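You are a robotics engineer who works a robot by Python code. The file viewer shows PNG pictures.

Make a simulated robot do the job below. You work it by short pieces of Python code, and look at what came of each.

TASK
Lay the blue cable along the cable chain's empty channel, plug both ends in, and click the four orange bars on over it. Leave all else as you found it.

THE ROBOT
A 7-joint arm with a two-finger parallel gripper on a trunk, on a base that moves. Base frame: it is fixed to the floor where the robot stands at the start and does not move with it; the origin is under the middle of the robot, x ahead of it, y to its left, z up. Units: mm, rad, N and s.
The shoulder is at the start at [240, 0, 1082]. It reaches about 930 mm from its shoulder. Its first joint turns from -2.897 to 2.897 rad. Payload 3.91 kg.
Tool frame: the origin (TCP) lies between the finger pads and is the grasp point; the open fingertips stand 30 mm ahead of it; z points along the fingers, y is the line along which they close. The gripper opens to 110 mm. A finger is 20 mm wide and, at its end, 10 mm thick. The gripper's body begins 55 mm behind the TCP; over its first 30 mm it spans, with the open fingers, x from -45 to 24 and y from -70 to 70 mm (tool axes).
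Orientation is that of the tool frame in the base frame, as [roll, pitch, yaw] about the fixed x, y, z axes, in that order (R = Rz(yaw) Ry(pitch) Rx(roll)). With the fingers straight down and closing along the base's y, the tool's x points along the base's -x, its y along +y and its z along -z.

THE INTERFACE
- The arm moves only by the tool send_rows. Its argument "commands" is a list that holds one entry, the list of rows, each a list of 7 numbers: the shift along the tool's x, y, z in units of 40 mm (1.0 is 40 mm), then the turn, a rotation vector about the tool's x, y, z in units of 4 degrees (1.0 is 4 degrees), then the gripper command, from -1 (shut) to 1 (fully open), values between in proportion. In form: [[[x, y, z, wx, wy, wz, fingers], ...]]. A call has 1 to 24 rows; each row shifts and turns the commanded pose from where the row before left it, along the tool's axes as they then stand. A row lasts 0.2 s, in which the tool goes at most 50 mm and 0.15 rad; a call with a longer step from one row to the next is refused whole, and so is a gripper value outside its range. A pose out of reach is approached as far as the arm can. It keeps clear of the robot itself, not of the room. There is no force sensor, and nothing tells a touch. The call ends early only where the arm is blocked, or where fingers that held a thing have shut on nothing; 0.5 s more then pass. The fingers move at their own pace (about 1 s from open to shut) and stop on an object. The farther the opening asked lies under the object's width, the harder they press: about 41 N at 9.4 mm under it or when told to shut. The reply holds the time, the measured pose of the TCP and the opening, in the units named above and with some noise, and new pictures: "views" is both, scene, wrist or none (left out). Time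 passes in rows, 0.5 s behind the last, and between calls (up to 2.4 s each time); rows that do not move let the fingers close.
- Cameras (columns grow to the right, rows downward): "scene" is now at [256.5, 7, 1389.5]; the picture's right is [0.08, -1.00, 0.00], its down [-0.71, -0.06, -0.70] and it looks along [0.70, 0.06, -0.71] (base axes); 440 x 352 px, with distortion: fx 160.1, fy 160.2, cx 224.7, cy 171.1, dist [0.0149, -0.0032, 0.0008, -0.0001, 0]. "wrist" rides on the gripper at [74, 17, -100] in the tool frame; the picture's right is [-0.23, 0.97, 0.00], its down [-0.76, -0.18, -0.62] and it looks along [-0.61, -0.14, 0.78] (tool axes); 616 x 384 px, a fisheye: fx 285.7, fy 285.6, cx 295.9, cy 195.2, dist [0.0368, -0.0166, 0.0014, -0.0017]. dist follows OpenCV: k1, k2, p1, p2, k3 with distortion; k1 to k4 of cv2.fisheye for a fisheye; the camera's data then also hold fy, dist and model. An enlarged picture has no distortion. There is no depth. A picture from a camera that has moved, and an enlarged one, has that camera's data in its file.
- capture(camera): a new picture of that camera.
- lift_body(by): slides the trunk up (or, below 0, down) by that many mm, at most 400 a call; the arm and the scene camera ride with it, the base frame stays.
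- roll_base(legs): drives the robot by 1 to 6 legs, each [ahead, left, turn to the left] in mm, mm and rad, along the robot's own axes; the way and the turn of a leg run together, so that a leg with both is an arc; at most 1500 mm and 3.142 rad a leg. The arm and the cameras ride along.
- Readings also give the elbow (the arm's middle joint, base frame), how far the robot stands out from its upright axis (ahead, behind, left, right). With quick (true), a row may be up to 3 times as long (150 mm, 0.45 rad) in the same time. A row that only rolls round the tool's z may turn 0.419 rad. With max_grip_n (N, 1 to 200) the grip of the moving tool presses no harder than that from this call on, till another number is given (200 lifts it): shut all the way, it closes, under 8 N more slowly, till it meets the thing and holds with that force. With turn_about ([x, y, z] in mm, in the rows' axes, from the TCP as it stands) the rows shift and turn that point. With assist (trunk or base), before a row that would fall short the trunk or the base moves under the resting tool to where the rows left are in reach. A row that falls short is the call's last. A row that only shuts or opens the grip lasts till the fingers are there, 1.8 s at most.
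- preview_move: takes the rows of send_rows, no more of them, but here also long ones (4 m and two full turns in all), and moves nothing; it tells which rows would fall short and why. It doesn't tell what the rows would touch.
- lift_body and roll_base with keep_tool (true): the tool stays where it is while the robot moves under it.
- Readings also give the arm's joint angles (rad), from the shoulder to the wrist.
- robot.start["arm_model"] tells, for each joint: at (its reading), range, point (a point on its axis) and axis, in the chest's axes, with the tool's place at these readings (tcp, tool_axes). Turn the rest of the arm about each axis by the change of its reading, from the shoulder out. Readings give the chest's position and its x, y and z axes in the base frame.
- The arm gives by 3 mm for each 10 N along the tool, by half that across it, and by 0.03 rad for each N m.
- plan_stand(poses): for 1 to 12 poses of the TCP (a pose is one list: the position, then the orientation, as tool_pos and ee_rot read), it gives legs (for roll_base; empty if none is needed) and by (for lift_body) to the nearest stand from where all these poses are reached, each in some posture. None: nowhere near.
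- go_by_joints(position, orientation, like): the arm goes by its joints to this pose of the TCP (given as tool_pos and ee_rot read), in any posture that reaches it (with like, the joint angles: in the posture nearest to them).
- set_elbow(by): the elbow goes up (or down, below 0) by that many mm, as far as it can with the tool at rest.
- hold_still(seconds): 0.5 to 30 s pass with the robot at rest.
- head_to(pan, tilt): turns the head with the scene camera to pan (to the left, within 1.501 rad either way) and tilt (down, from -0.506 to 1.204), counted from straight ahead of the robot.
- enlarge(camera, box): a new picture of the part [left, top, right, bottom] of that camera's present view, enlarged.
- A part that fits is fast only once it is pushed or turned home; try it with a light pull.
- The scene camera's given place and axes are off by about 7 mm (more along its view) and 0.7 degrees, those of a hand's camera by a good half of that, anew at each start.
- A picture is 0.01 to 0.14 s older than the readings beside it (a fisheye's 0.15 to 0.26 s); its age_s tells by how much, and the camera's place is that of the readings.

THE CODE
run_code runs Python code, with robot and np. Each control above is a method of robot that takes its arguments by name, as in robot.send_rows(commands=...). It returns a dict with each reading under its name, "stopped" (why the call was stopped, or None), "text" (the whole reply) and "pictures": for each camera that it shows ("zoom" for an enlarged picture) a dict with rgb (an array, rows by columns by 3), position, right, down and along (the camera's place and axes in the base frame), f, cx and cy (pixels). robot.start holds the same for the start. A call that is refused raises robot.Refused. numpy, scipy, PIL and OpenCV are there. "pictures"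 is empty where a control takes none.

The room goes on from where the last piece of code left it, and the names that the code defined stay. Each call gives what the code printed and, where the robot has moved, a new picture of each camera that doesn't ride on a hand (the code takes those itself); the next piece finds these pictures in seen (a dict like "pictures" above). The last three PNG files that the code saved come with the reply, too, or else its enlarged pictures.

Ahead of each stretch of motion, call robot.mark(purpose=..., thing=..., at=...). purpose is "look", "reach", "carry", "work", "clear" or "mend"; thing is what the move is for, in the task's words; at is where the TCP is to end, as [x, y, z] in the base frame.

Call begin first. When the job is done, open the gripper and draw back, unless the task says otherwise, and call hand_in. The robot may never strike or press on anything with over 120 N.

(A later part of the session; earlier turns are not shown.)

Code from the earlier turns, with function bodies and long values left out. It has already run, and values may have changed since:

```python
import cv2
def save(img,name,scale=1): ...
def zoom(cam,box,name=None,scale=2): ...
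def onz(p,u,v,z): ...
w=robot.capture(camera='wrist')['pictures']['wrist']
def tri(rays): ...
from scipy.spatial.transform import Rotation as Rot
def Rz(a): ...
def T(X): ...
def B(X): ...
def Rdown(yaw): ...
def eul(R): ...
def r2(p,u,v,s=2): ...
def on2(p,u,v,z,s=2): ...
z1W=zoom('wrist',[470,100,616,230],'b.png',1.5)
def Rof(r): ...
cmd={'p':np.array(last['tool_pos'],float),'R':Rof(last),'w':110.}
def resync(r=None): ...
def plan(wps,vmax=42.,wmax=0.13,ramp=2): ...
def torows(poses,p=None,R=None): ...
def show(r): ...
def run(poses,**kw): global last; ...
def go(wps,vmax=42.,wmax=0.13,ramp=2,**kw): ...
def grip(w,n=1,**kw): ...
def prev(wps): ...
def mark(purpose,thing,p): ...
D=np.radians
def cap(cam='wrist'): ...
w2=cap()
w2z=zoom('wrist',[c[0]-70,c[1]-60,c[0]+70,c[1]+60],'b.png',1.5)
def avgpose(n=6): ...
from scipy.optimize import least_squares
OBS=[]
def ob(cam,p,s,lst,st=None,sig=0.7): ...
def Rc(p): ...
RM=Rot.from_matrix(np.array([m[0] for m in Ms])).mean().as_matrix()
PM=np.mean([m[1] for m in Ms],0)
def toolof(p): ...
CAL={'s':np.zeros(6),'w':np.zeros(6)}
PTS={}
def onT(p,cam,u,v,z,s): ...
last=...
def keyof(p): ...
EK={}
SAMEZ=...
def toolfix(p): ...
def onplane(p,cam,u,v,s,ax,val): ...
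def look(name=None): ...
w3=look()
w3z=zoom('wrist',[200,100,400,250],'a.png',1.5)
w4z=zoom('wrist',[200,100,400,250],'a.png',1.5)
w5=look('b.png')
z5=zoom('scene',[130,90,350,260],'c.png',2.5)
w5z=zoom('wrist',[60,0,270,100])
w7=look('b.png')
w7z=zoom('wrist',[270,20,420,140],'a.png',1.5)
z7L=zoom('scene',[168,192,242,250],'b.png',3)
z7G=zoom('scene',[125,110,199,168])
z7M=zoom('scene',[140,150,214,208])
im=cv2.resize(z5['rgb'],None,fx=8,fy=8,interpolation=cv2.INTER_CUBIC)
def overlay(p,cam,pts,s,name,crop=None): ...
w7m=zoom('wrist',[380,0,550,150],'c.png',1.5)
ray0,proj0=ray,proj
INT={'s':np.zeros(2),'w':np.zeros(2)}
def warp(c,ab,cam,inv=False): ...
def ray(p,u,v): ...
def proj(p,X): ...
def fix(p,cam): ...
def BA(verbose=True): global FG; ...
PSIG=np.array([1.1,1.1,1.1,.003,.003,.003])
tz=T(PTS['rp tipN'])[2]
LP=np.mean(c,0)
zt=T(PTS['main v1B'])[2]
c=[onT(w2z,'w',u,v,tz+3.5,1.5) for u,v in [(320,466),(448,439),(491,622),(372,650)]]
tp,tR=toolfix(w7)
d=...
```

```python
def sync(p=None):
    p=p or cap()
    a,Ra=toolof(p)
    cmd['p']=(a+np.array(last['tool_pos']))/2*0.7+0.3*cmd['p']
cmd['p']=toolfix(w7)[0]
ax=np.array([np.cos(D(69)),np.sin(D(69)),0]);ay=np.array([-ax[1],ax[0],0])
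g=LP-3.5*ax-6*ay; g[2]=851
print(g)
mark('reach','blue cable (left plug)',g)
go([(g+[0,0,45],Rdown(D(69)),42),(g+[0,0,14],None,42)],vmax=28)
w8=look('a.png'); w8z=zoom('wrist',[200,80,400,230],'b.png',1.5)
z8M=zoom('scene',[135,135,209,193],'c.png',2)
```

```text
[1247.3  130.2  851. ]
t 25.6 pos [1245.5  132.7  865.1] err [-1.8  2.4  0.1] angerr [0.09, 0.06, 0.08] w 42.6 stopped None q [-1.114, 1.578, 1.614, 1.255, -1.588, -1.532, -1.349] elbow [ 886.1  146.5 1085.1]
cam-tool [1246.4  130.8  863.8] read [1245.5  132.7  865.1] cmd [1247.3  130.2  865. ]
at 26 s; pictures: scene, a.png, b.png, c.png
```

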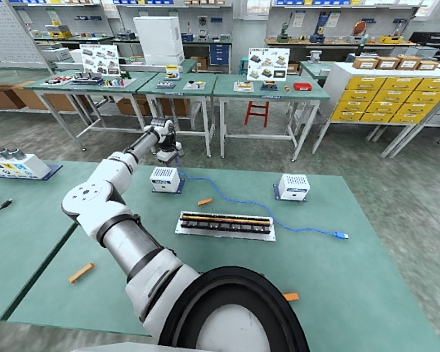

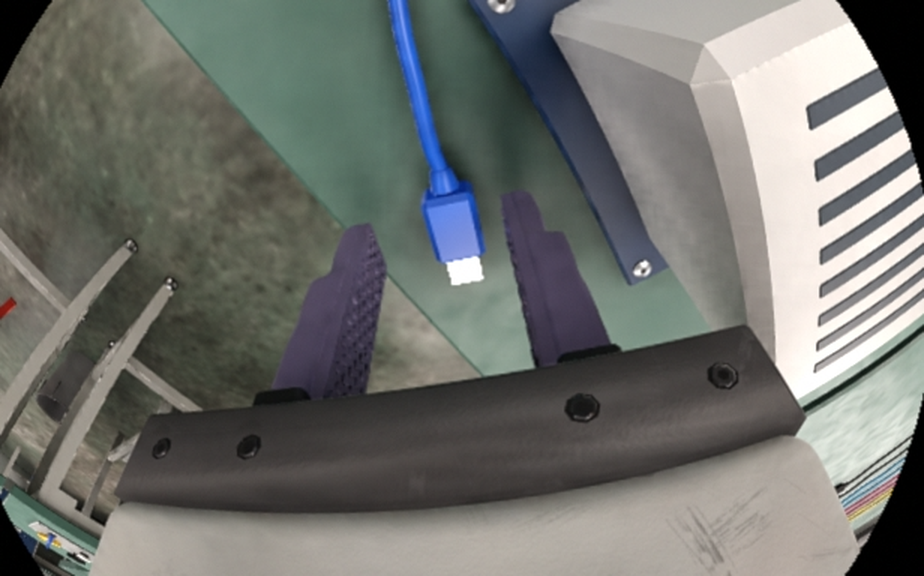

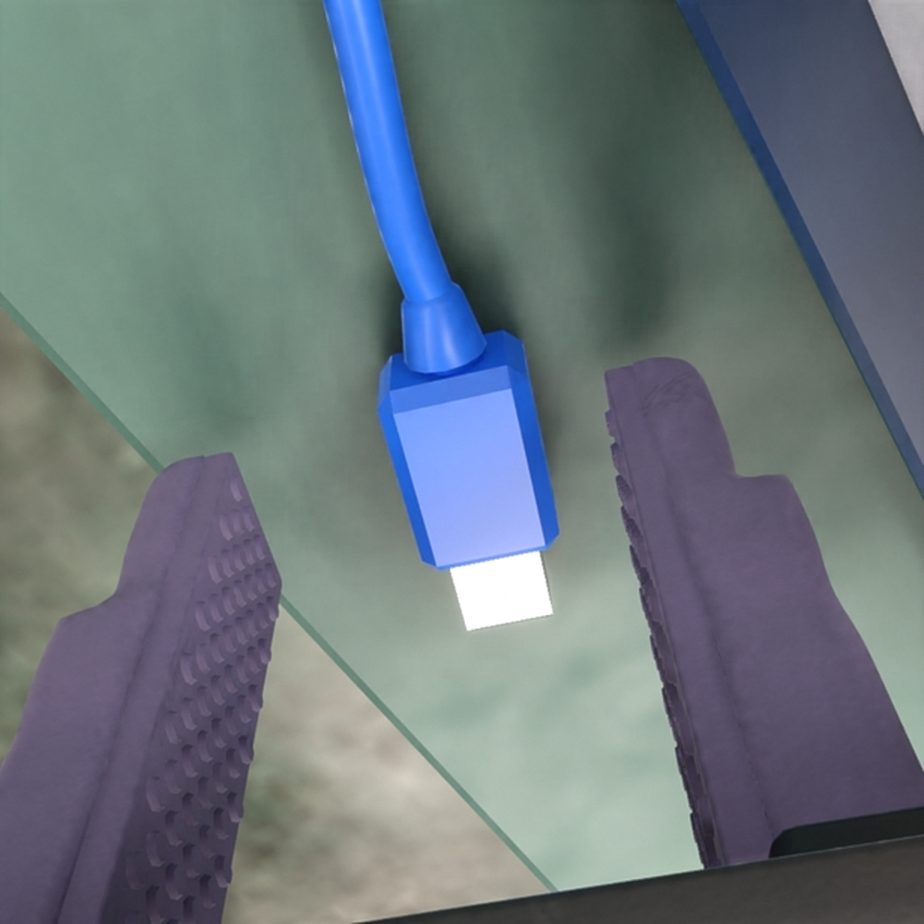

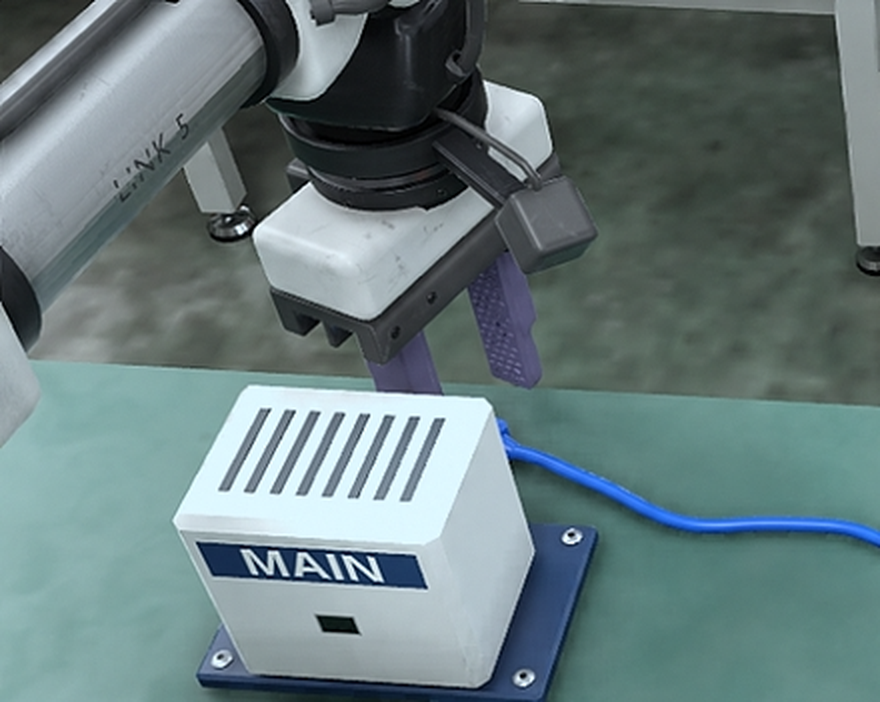

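```python
def tcam(p):
    """wrist picture's camera in the tool frame"""
    q={k:v for k,v in p.items()}; c=CAL['w']
    q['position']=PM+RM@c[:3]; q['right'],q['down'],q['along']=(RM@Rot.from_rotvec(c[3:]).as_matrix()).T; q['ab']=INT['w'];q['cam']='w'
    return q
def tplane(p,u,v,s,ax,val):
    o,d=r2(tcam(p),u,v,s); return o+d*(val-o[ax])/d[ax]
def fitT(items,t0,R0=np.eye(3),rsig=(0.01,0.01,0.1),tsig=(1e3,1e3,1e3),quiet=False):
    """items: (pic,scale,model pt,u,v) ; pose of model in tool frame"""
    qs=[tcam(i[0]) for i in items]
    def res(x):
        R=Rot.from_rotvec(x[3:]).as_matrix()@R0
        o=[]
        for q,(p,s,X,u,v) in zip(qs,items): o+=list(proj(q,x[:3]+R@np.array(X,float))-[(u+.5)/s-.5,(v+.5)/s-.5])
        return np.array(o+list(x[3:]/rsig)+list((x[:3]-t0)/tsig))
    s=least_squares(res,np.r_[t0,0,0,0],x_scale=[1,1,1,.01,.01,.01])
    sd=np.sqrt(np.diag(np.linalg.inv(s.jac.T@s.jac)))
    if not quiet: print('fit t',np.round(s.x[:3],2).tolist(),'rot deg',np.round(np.degrees(s.x[3:]),2).tolist(),'sd',sd[:3],np.degrees(sd[3:]),'res',s.fun[:-6])
    return s.x[:3],Rot.from_rotvec(s.x[3:]).as_matrix()@R0
PLG={'rl':(11,-7,-7),'rr':(11,7,-7),'fr':(-11,7,-7),'fl':(-11,-7,-7),'tl':(-25,-5.85,-3.5),'tr':(-25,5.85,-3.5),'el':(13,-7,-5),'er':(13,7,-5),'sl':(11,-9,-5),'sr':(11,9,-5),'bl':(13,-7,5),'br':(13,7,5)}
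def plugfit(p,s,d,**k): return fitT([(p,s,PLG[n],*uv) for n,uv in d.items()],np.array([0,0,28.]),**k)
plugfit(w3z,1.5,dict(rl=(332,355),rr=(455,332),fr=(495,484),fl=(383,505),tl=(416,579),tr=(505,564),el=(328,331),er=(451,308),sl=(315,351),sr=(473,321),bl=(333,295),br=(450,269)))
plugfit(w4z,1.5,dict(rl=(352,384),rr=(478,359),el=(350,359),er=(475,335),sl=(335,378),sr=(495,348),tl=(435,607),fl=(403,533),bl=(353,317),br=(472,292)))
t,R=plugfit(w8z,1.5,dict(rl=(394,414),rr=(511,390),fr=(543,544),fl=(435,564),tl=(467,630),tr=(553,614),el=(390,390),er=(507,366),sl=(378,409),sr=(527,377),bl=(393,356),br=(503,332)))
print(T(toolof(w8)[0]+toolof(w8)[1]@t))
```

```text
fit t [-3.14, -2.77, 34.03] rot deg [0.22, -0.22, 0.29] sd [0.3 0.1 0.5] [0.4 0.4 0.2] res [ 0.7  0.6 -0.5 -0.7 -1.4  3.6 -0.8  3.5  1.  -1.4 -0.5 -1.8  0.9  0.7 -0.6 -0.8  1.5 -0.1 -1.1 -1.4  1.2 -1.6 -0.5 -0.6]
fit t [-4.41, -0.51, 29.19] rot deg [-0.05, 0.12, 0.48] sd [0.4 0.1 0.6] [0.4 0.4 0.2] res [ 0.8 -0.2 -0.2  0.  -0.4  0.  -0.9 -0.6  1.2 -0.   0.1 -1.   0.4 -2.  -1.6  3.7  0.8 -0.2 -0.2  0.4]
fit t [-3.03, 4.15, 40.63] rot deg [-0.06, 0.02, 0.08] sd [0.3 0.1 0.6] [0.4 0.4 0.2] res [ 0.1 -0.2 -0.3 -0.6  0.2 -0.2  1.   0.1  0.4  0.2 -1.2  0.6  0.3  0.6 -0.3  0.1  0.3  0.2 -0.4  0.7 -0.  -0.8 -0.  -0.8]
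[1243.6  135.3  823.2]
at 26 s; pictures: none, as the robot has not moved
```

```python
def here(): return T(cmd['p'])
sync(w8)
go([(here()-1.5*ay+[0,0,-14.5],None,42)],vmax=12,ramp=1)
grip(0)
w9=look(); w9z=zoom('wrist',[220,100,380,230],'a.png',1.5)
prev([((1245,120,920),None,None),((1190,85,1130),None,None),((972,125,1130),Rdown(D(90)),None),((972,200,1000),None,None),((972,250,870),None,None),((1060,136,890),Rdown(0),None)])
mark('carry','blue cable',(972,250,880))
go([((1249,124,915),None,None),((1190,85,1130),None,None)],vmax=32)
w10=look('b.png')
z10=zoom('scene',[90,80,360,290],'c.png',3)
```

```text
t 26.4 pos [1248.5  132.2  850.1] err [ 0.7  1.5 -0. ] angerr [0.07, 0.19, 0.08] w 42.6 stopped None q [-1.105, 1.555, 1.623, 1.241, -1.571, -1.518, -1.344] elbow [ 885.8  145.4 1075.1]
t 27.6 pos [1248.5  132.2  850.1] err [ 0.7  1.5 -0. ] angerr [0.03, 0.09, 0.08] w 16.7 stopped None q [-1.107, 1.555, 1.623, 1.241, -1.571, -1.518, -1.344] elbow [ 885.8  145.4 1075.1]
cam-tool [1249.7  130.9  851.1] read [1248.5  132.2  850.1] cmd [1247.7  130.8  850.1]
every row is in reach
t 30.4 pos [1192.    87.3 1131.6] err [2.  2.3 1.6] angerr [0.15, 0.23, 0.08] w 16.7 stopped None q [-1.175, 1.929, 1.326, 1.325, -1.873, -1.883, -1.45] elbow [ 857.5  137.8 1215.8]
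cam-tool [1194.5   86.3 1131.1] read [1192.    87.3 1131.6] cmd [1190.   85. 1130.]
at 31 s; pictures: scene, a.png, b.png, c.png
```

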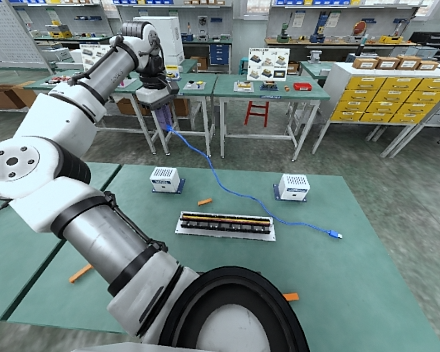

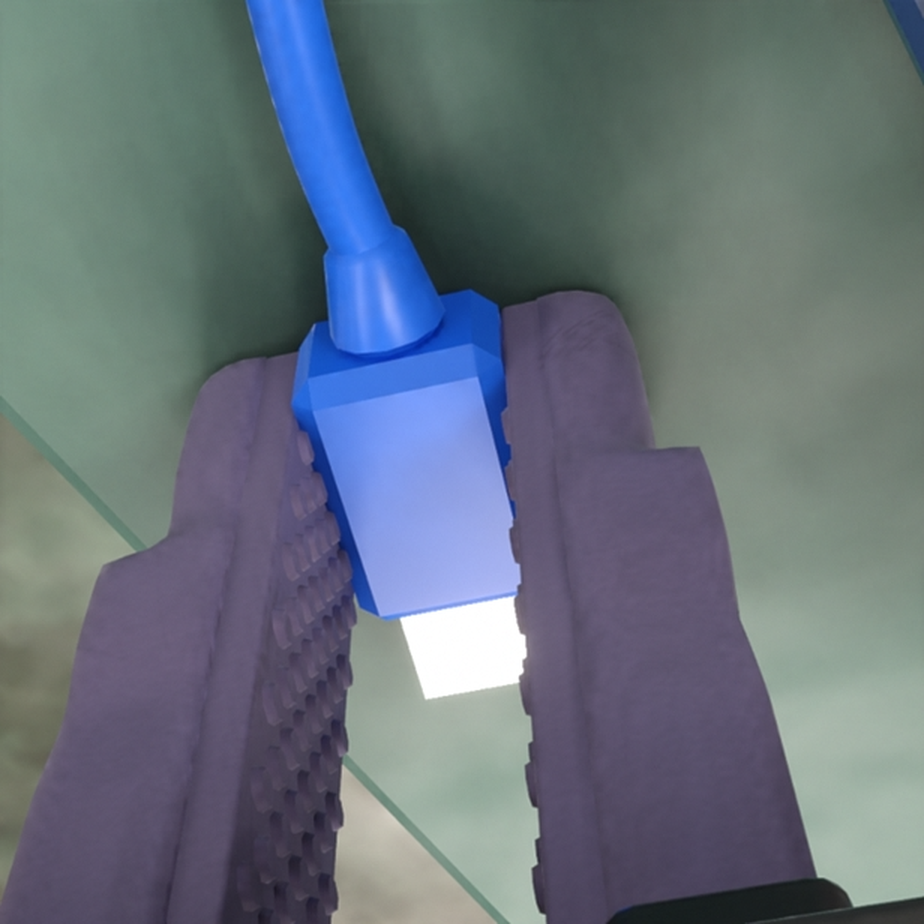

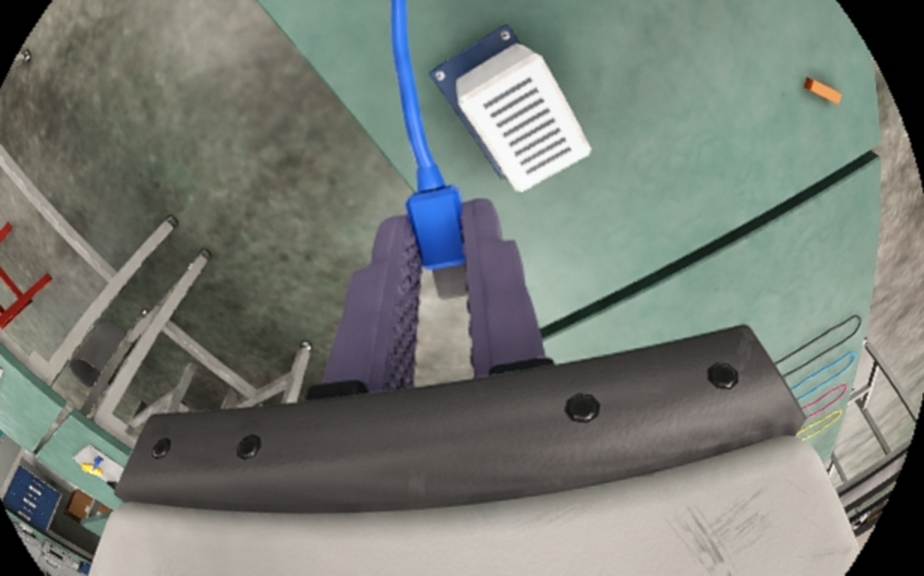

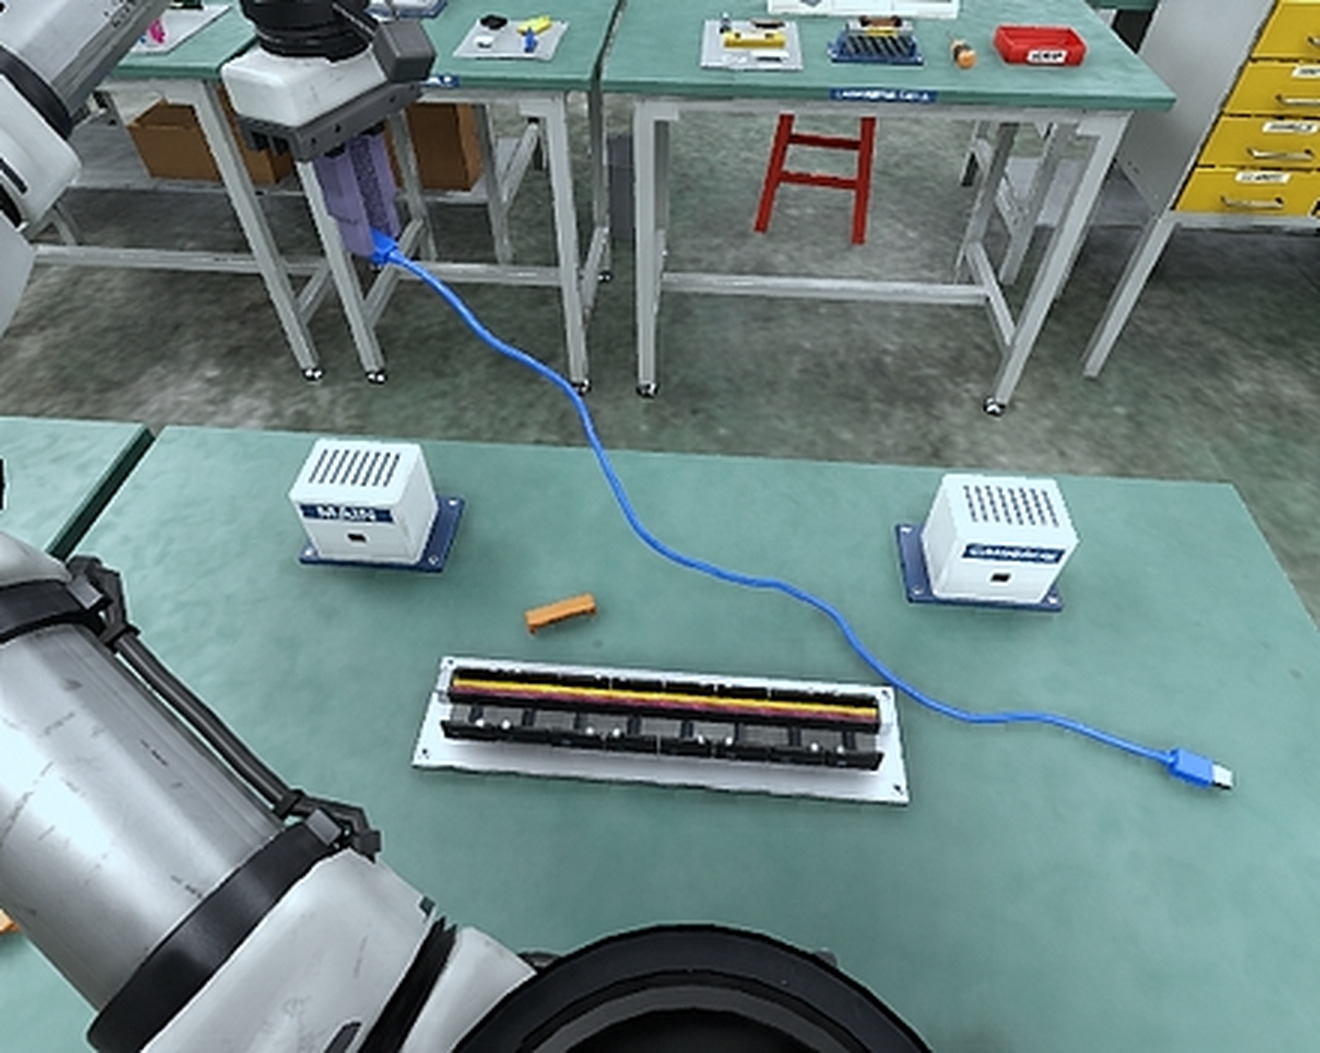

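```python
def Rt(yaw,pitch=0,roll=0): # pitch>0: plug tip (tool -x) points up
    return Rdown(D(yaw))@Rot.from_euler('y',-D(pitch)).as_matrix()@Rot.from_euler('x',D(roll)).as_matrix()
print(np.round(T(-Rt(90,45)[:,0]),2).tolist())
w10z=zoom('wrist',[220,100,380,230],'a.png',1.5)
w10m=zoom('wrist',[270,10,410,135])
print([onT(z10,'s',u,v,821,3) for u,v in [(1192,768),(1040,717),(975,718),(900,685),(835,615),(770,583)]])
for pit in (0,30,50):
  for z,v in ((1280,40),(1350,-20),(1400,-70)):
    print(pit,z,end=' ')
    prev([((1100,v,z-86),Rt(75,pit),None),((972,v,z-86),Rt(90,pit),None),((972,120,1130-86),Rt(90,pit/2),None),((972,240,870-86),Rt(90,0),None)])
z10R=zoom('scene',[225,180,350,260],'b.png',3)
```

```text
[0.0, 0.71, 0.71]
[array([ 981.6, -524.3,  821. ]), array([1013.8, -423.6,  821. ]), array([1009.2, -373.7,  821. ]), array([1032.9, -320.1,  821. ]), array([1094.6, -274. ,  821. ]), array([1123.6, -219.8,  821. ])]
0 1280 every row is in reach
0 1350 would fall short: row 1, 2, 3 (row 1: the arm would meet the robot's body; short by 38.0 mm and 0.017 rad; another posture of the arm reaches the last pose; with assist the robot looks for a place from which the rows are in reach)
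0 1400 would fall short: row 1, 2, 3 (row 1: the arm would meet the robot's body; short by 80.0 mm and 0.035 rad; another posture of the arm reaches the last pose; with assist the robot looks for a place from which the rows are in reach)
30 1280 would fall short: row 1, 2, 3 (row 1: the arm would meet the robot's body; short by 7.0 mm and 0.035 rad; another posture of the arm reaches the last pose; with assist the robot looks for a place from which the rows are in reach)
30 1350 would fall short: row 1, 2, 3 (row 1: the arm would meet the robot's body; short by 63.0 mm and 0.175 rad; another posture of the arm reaches the last pose; with assist the robot looks for a place from which the rows are in reach)
30 1400 would fall short: row 1, 2, 3, 4 (row 1: the arm would meet the robot's body; short by 104.0 mm and 0.209 rad; another posture of the arm reaches the last pose; with assist the robot looks for a place from which the rows are in reach)
50 1280 would fall short: row 1, 2, 3 (row 1: the arm would meet the robot's body; short by 21.0 mm and 0.157 rad; another posture of the arm reaches the last pose; with assist the robot looks for a place from which the rows are in reach)
50 1350 would fall short: row 1, 2, 3 (row 1: the arm would meet the robot's body; short by 75.0 mm and 0.349 rad; another posture of the arm reaches the last pose; with assist the robot looks for a place from which the rows are in reach)
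50 1400 would fall short: row 1, 2, 3, 4 (row 1: joint 2, 6 at its end (1 is at the shoulder); short by 117.0 mm and 0.401 rad; another posture of the arm reaches the last pose; with assist the robot looks for a place from which the rows are in reach)
at 31 s; pictures: scene, a.png, b.png
```

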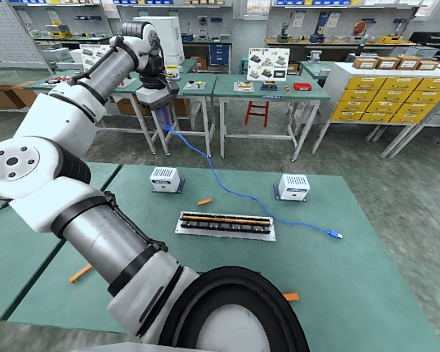

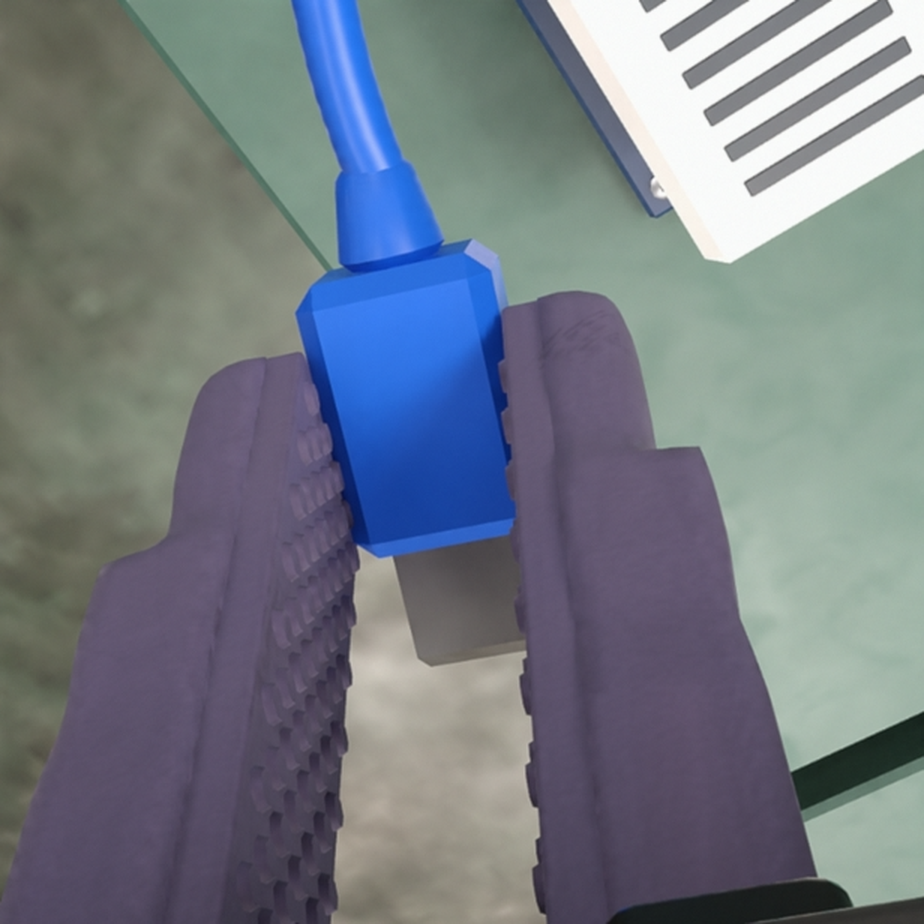

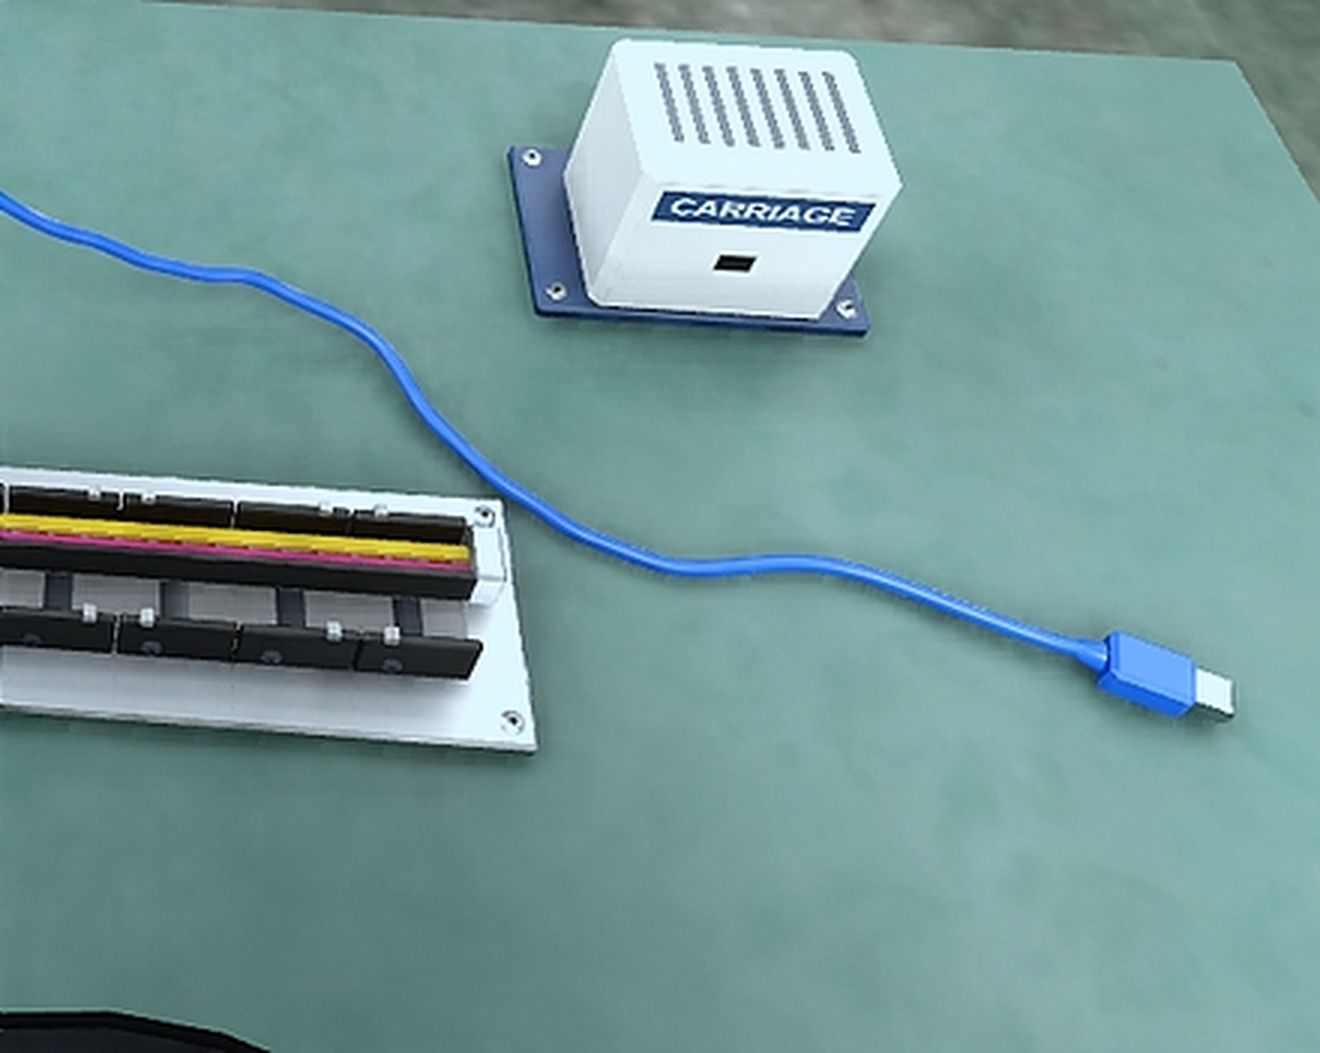

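```python
sync(w10)
prev([((1130,10,1210),Rt(76),None),((965,20,1210),Rt(90),None)])
prev([((1130,10,1200),Rt(76),None),((965,20,1200),Rt(90),None),((920,25,1190),Rt(90),None)])
go([((1130,8,1200),Rt(76),None)],vmax=30)
r=robot.lift_body(by=85); last=r; print(r['text'])
cmd['p']=cmd['p']+[0,0,85]
w11=look()
z11=zoom('scene',[90,80,360,290],'a.png',3)
z11R=zoom('scene',[215,190,340,270],'b.png',3)
```

```text
would fall short: row 2 (row 2: the arm would meet the robot's body; short by 89.0 mm and 0.14 rad; another posture of the arm reaches the last pose; with assist the robot looks for a place from which the rows are in reach)
every row is in reach
t 32.4 pos [1128.2    6.9 1199.5] err [-1.8 -1.1 -0.5] angerr [0.16, 0.17, 0.07] w 16.7 stopped None q [-1.262, 2.049, 1.173, 1.538, -2.072, -1.941, -1.801] elbow [ 822.9  131.4 1260.6]
clock: 34.0
tool_pos: [1124.6, 99.2, 1283.1]
ee_rot: [3.138, 0.002, -1.733]
width: 16.7
joint angles: [-1.265, 2.053, 1.176, 1.541, -2.075, -1.936, -1.799]
elbow: [807.6, 198.2, 1346.1]
trunk travel left (down, up): [-682.0, 1.0]
robot x, y, heading: [466.4, -121.4, 0.077]
stands out: [735.0, 340.0, 362.0, 340.0]
chest position: [604.2, -108.5, 1167.8]
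chest axes: [[0.997, 0.077, -0.0003], [-0.077, 0.997, -0.0001], [0.0003, 0.0001, 1.0]]
head pan, tilt: [0.08, 0.791]
cam-tool [1128.6    5.9 1284.5] read [1128.9    7.9 1283.1] cmd [1130.    8. 1285.]
at 34 s; pictures: scene, a.png, b.png
```

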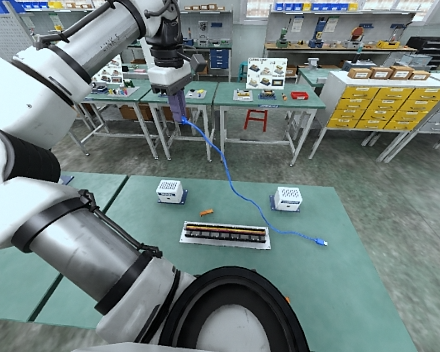

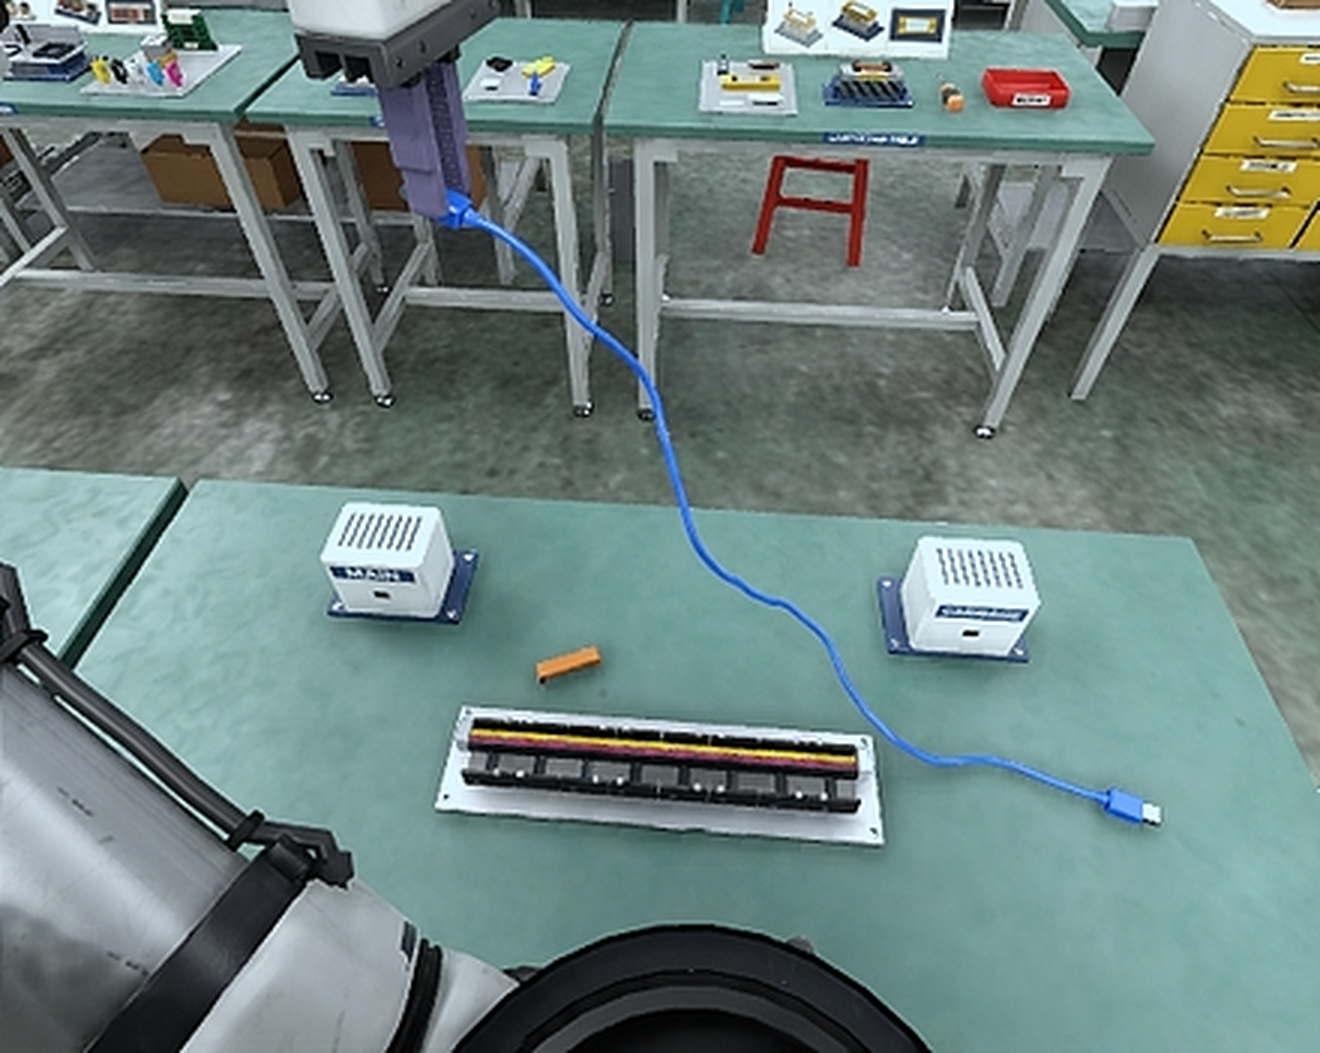

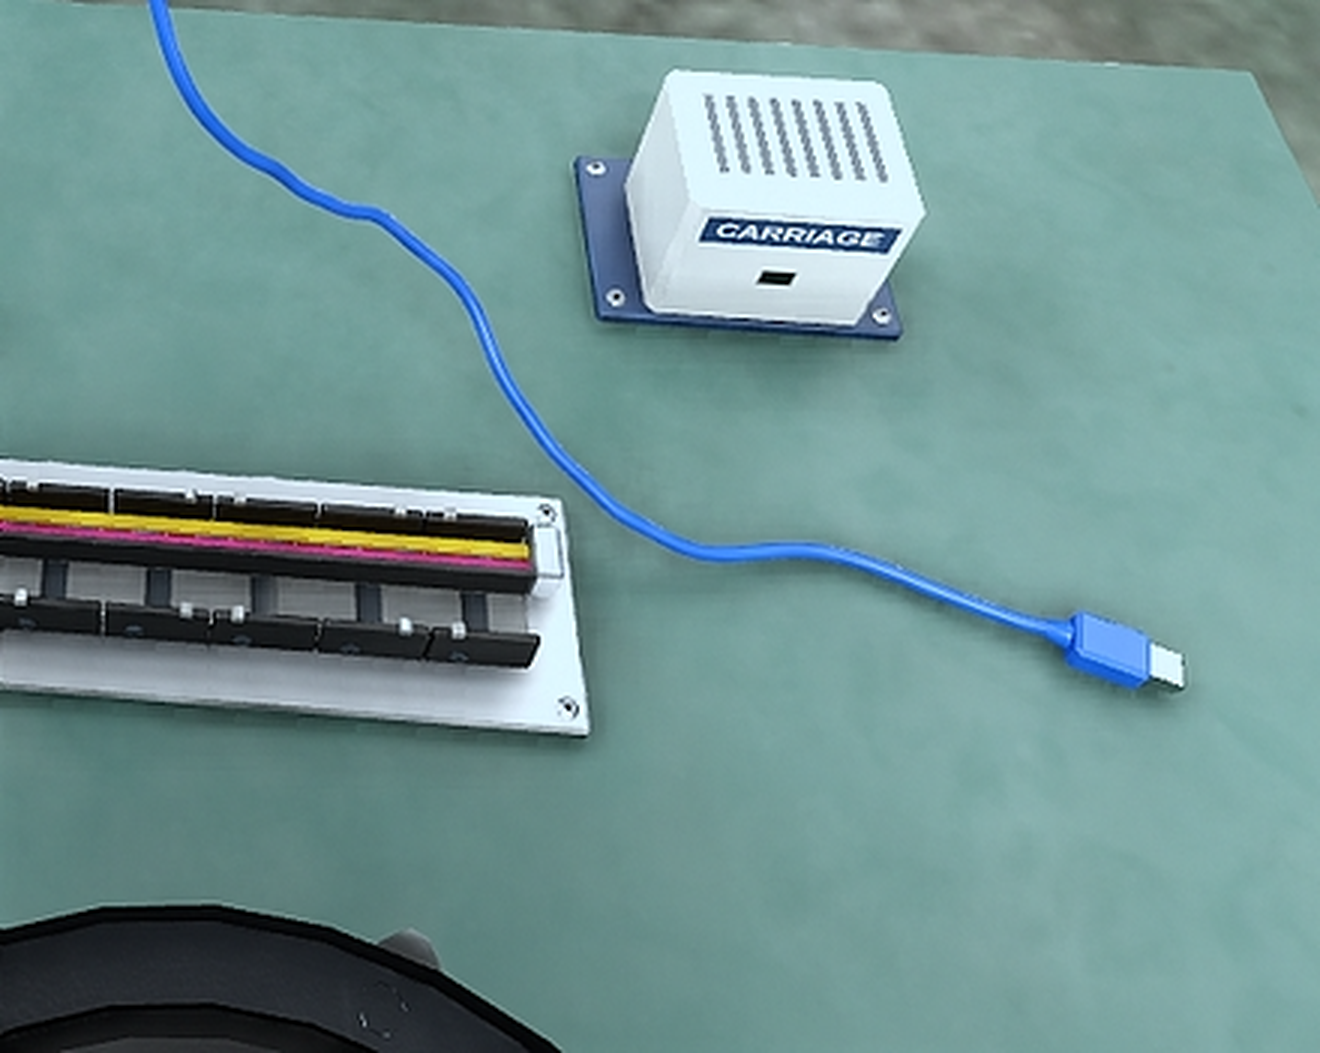

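```python
sync(w11)
go([((1040,22,1283),Rt(84),None),((955,26,1278),Rt(90),None)],vmax=25)
w12=look('c.png')
z12=zoom('scene',[70,80,360,290],'a.png',3)
z12R=zoom('scene',[205,190,330,270],'b.png',3)
```

```text
t 36.7 pos [ 957.7   25.4 1278.3] err [ 2.7 -0.6  0.3] angerr [-0.06, 0.38, 0.1] w 16.7 stopped None q [-1.723, 1.937, 0.867, 1.988, -2.25, -1.997, -2.129] elbow [ 668.2  170.5 1313.4]
cam-tool [ 958.6   26.5 1279.3] read [ 957.7   25.4 1278.3] cmd [ 955.   26. 1278.]
at 37 s; pictures: scene, c.png, a.png, b.png
```

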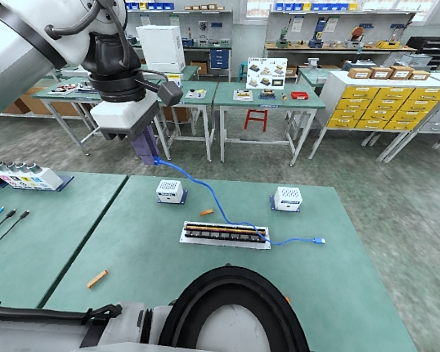

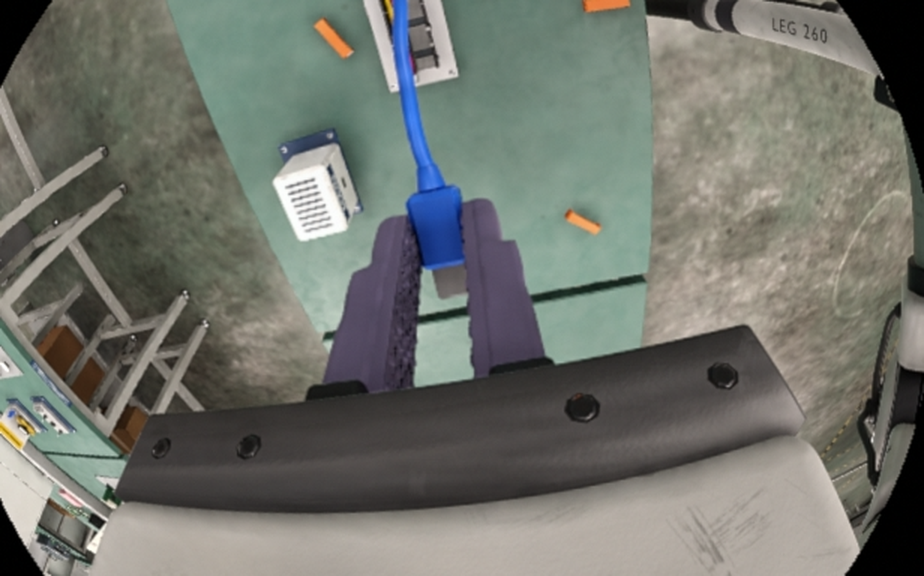

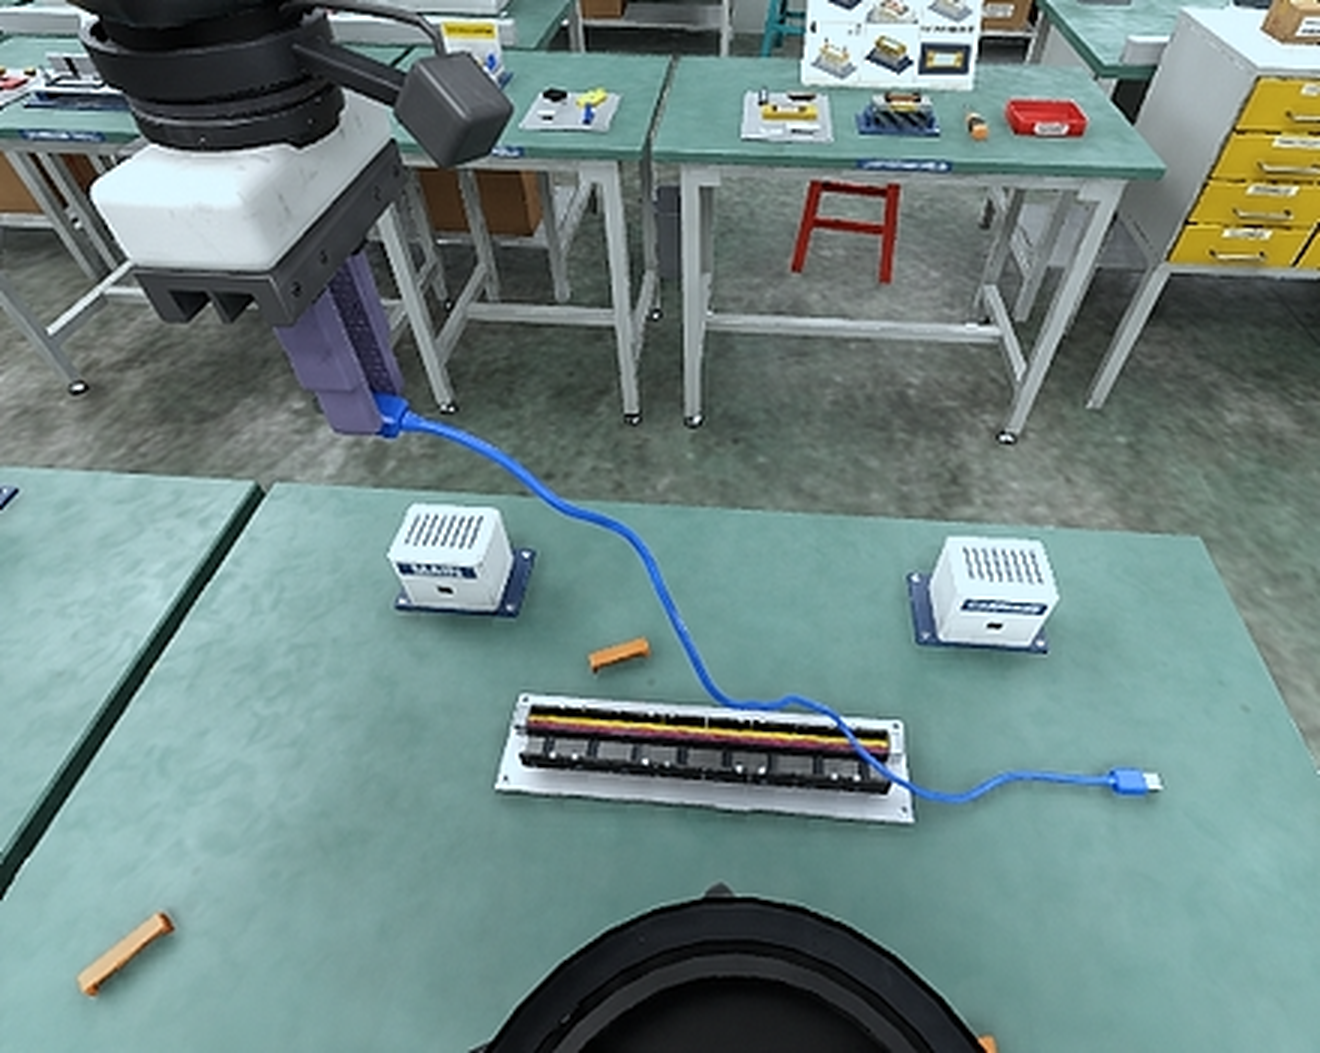

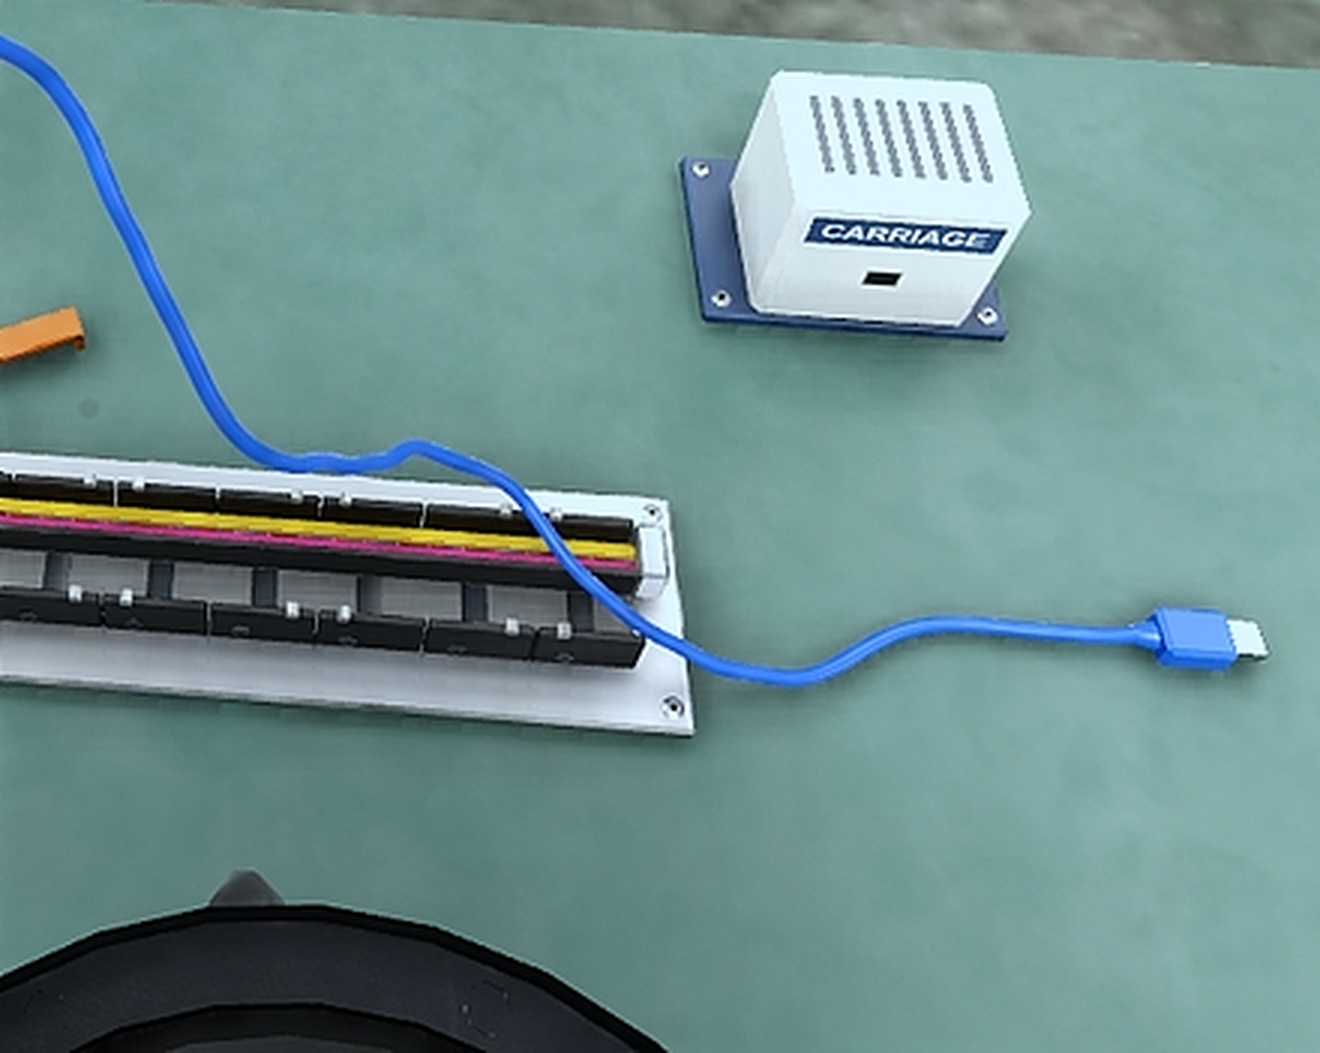

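```python
print('divider top',[onT(z7L,'s',u,v,849.5,3) for u,v in [(255,472),(1300,545)]],'front wall top',[onT(z7L,'s',u,v,849.5,3) for u,v in [(300,582),(300,593)]],'div foot',[onT(z7L,'s',u,v,825,3) for u,v in [(300,524),(1200,588)]])
sync(w12)
go([((1012,47,1243),None,None)],vmax=20)
def chainview(name='a.png',box=[175,195,330,265]):
    return zoom('scene',box,name,3)
w13=look()
z13R=zoom('scene',[215,200,305,265],'b.png',3); z13=chainview()
```

```text
divider top [array([986. ,  25.2, 849.5]), array([ 986. , -189.7,  849.5])] front wall top [array([963.1,  10. , 849.5]), array([960.8,   9.4, 849.5])] div foot [array([987.3,  20.6, 825. ]), array([ 987.3, -170.6,  825. ])]
t 38.6 pos [1009.2   47.6 1243.9] err [-2.8  0.6  0.9] angerr [-0.0, 0.09, 0.16] w 16.7 stopped None q [-1.665, 1.96, 1.044, 1.92, -2.143, -1.885, -2.03] elbow [ 692.2  167.8 1321. ]
cam-tool [1010.6   47.5 1244.3] read [1009.2   47.6 1243.9] cmd [1012.   47. 1243.]
at 39 s; pictures: scene, b.png, a.png
```

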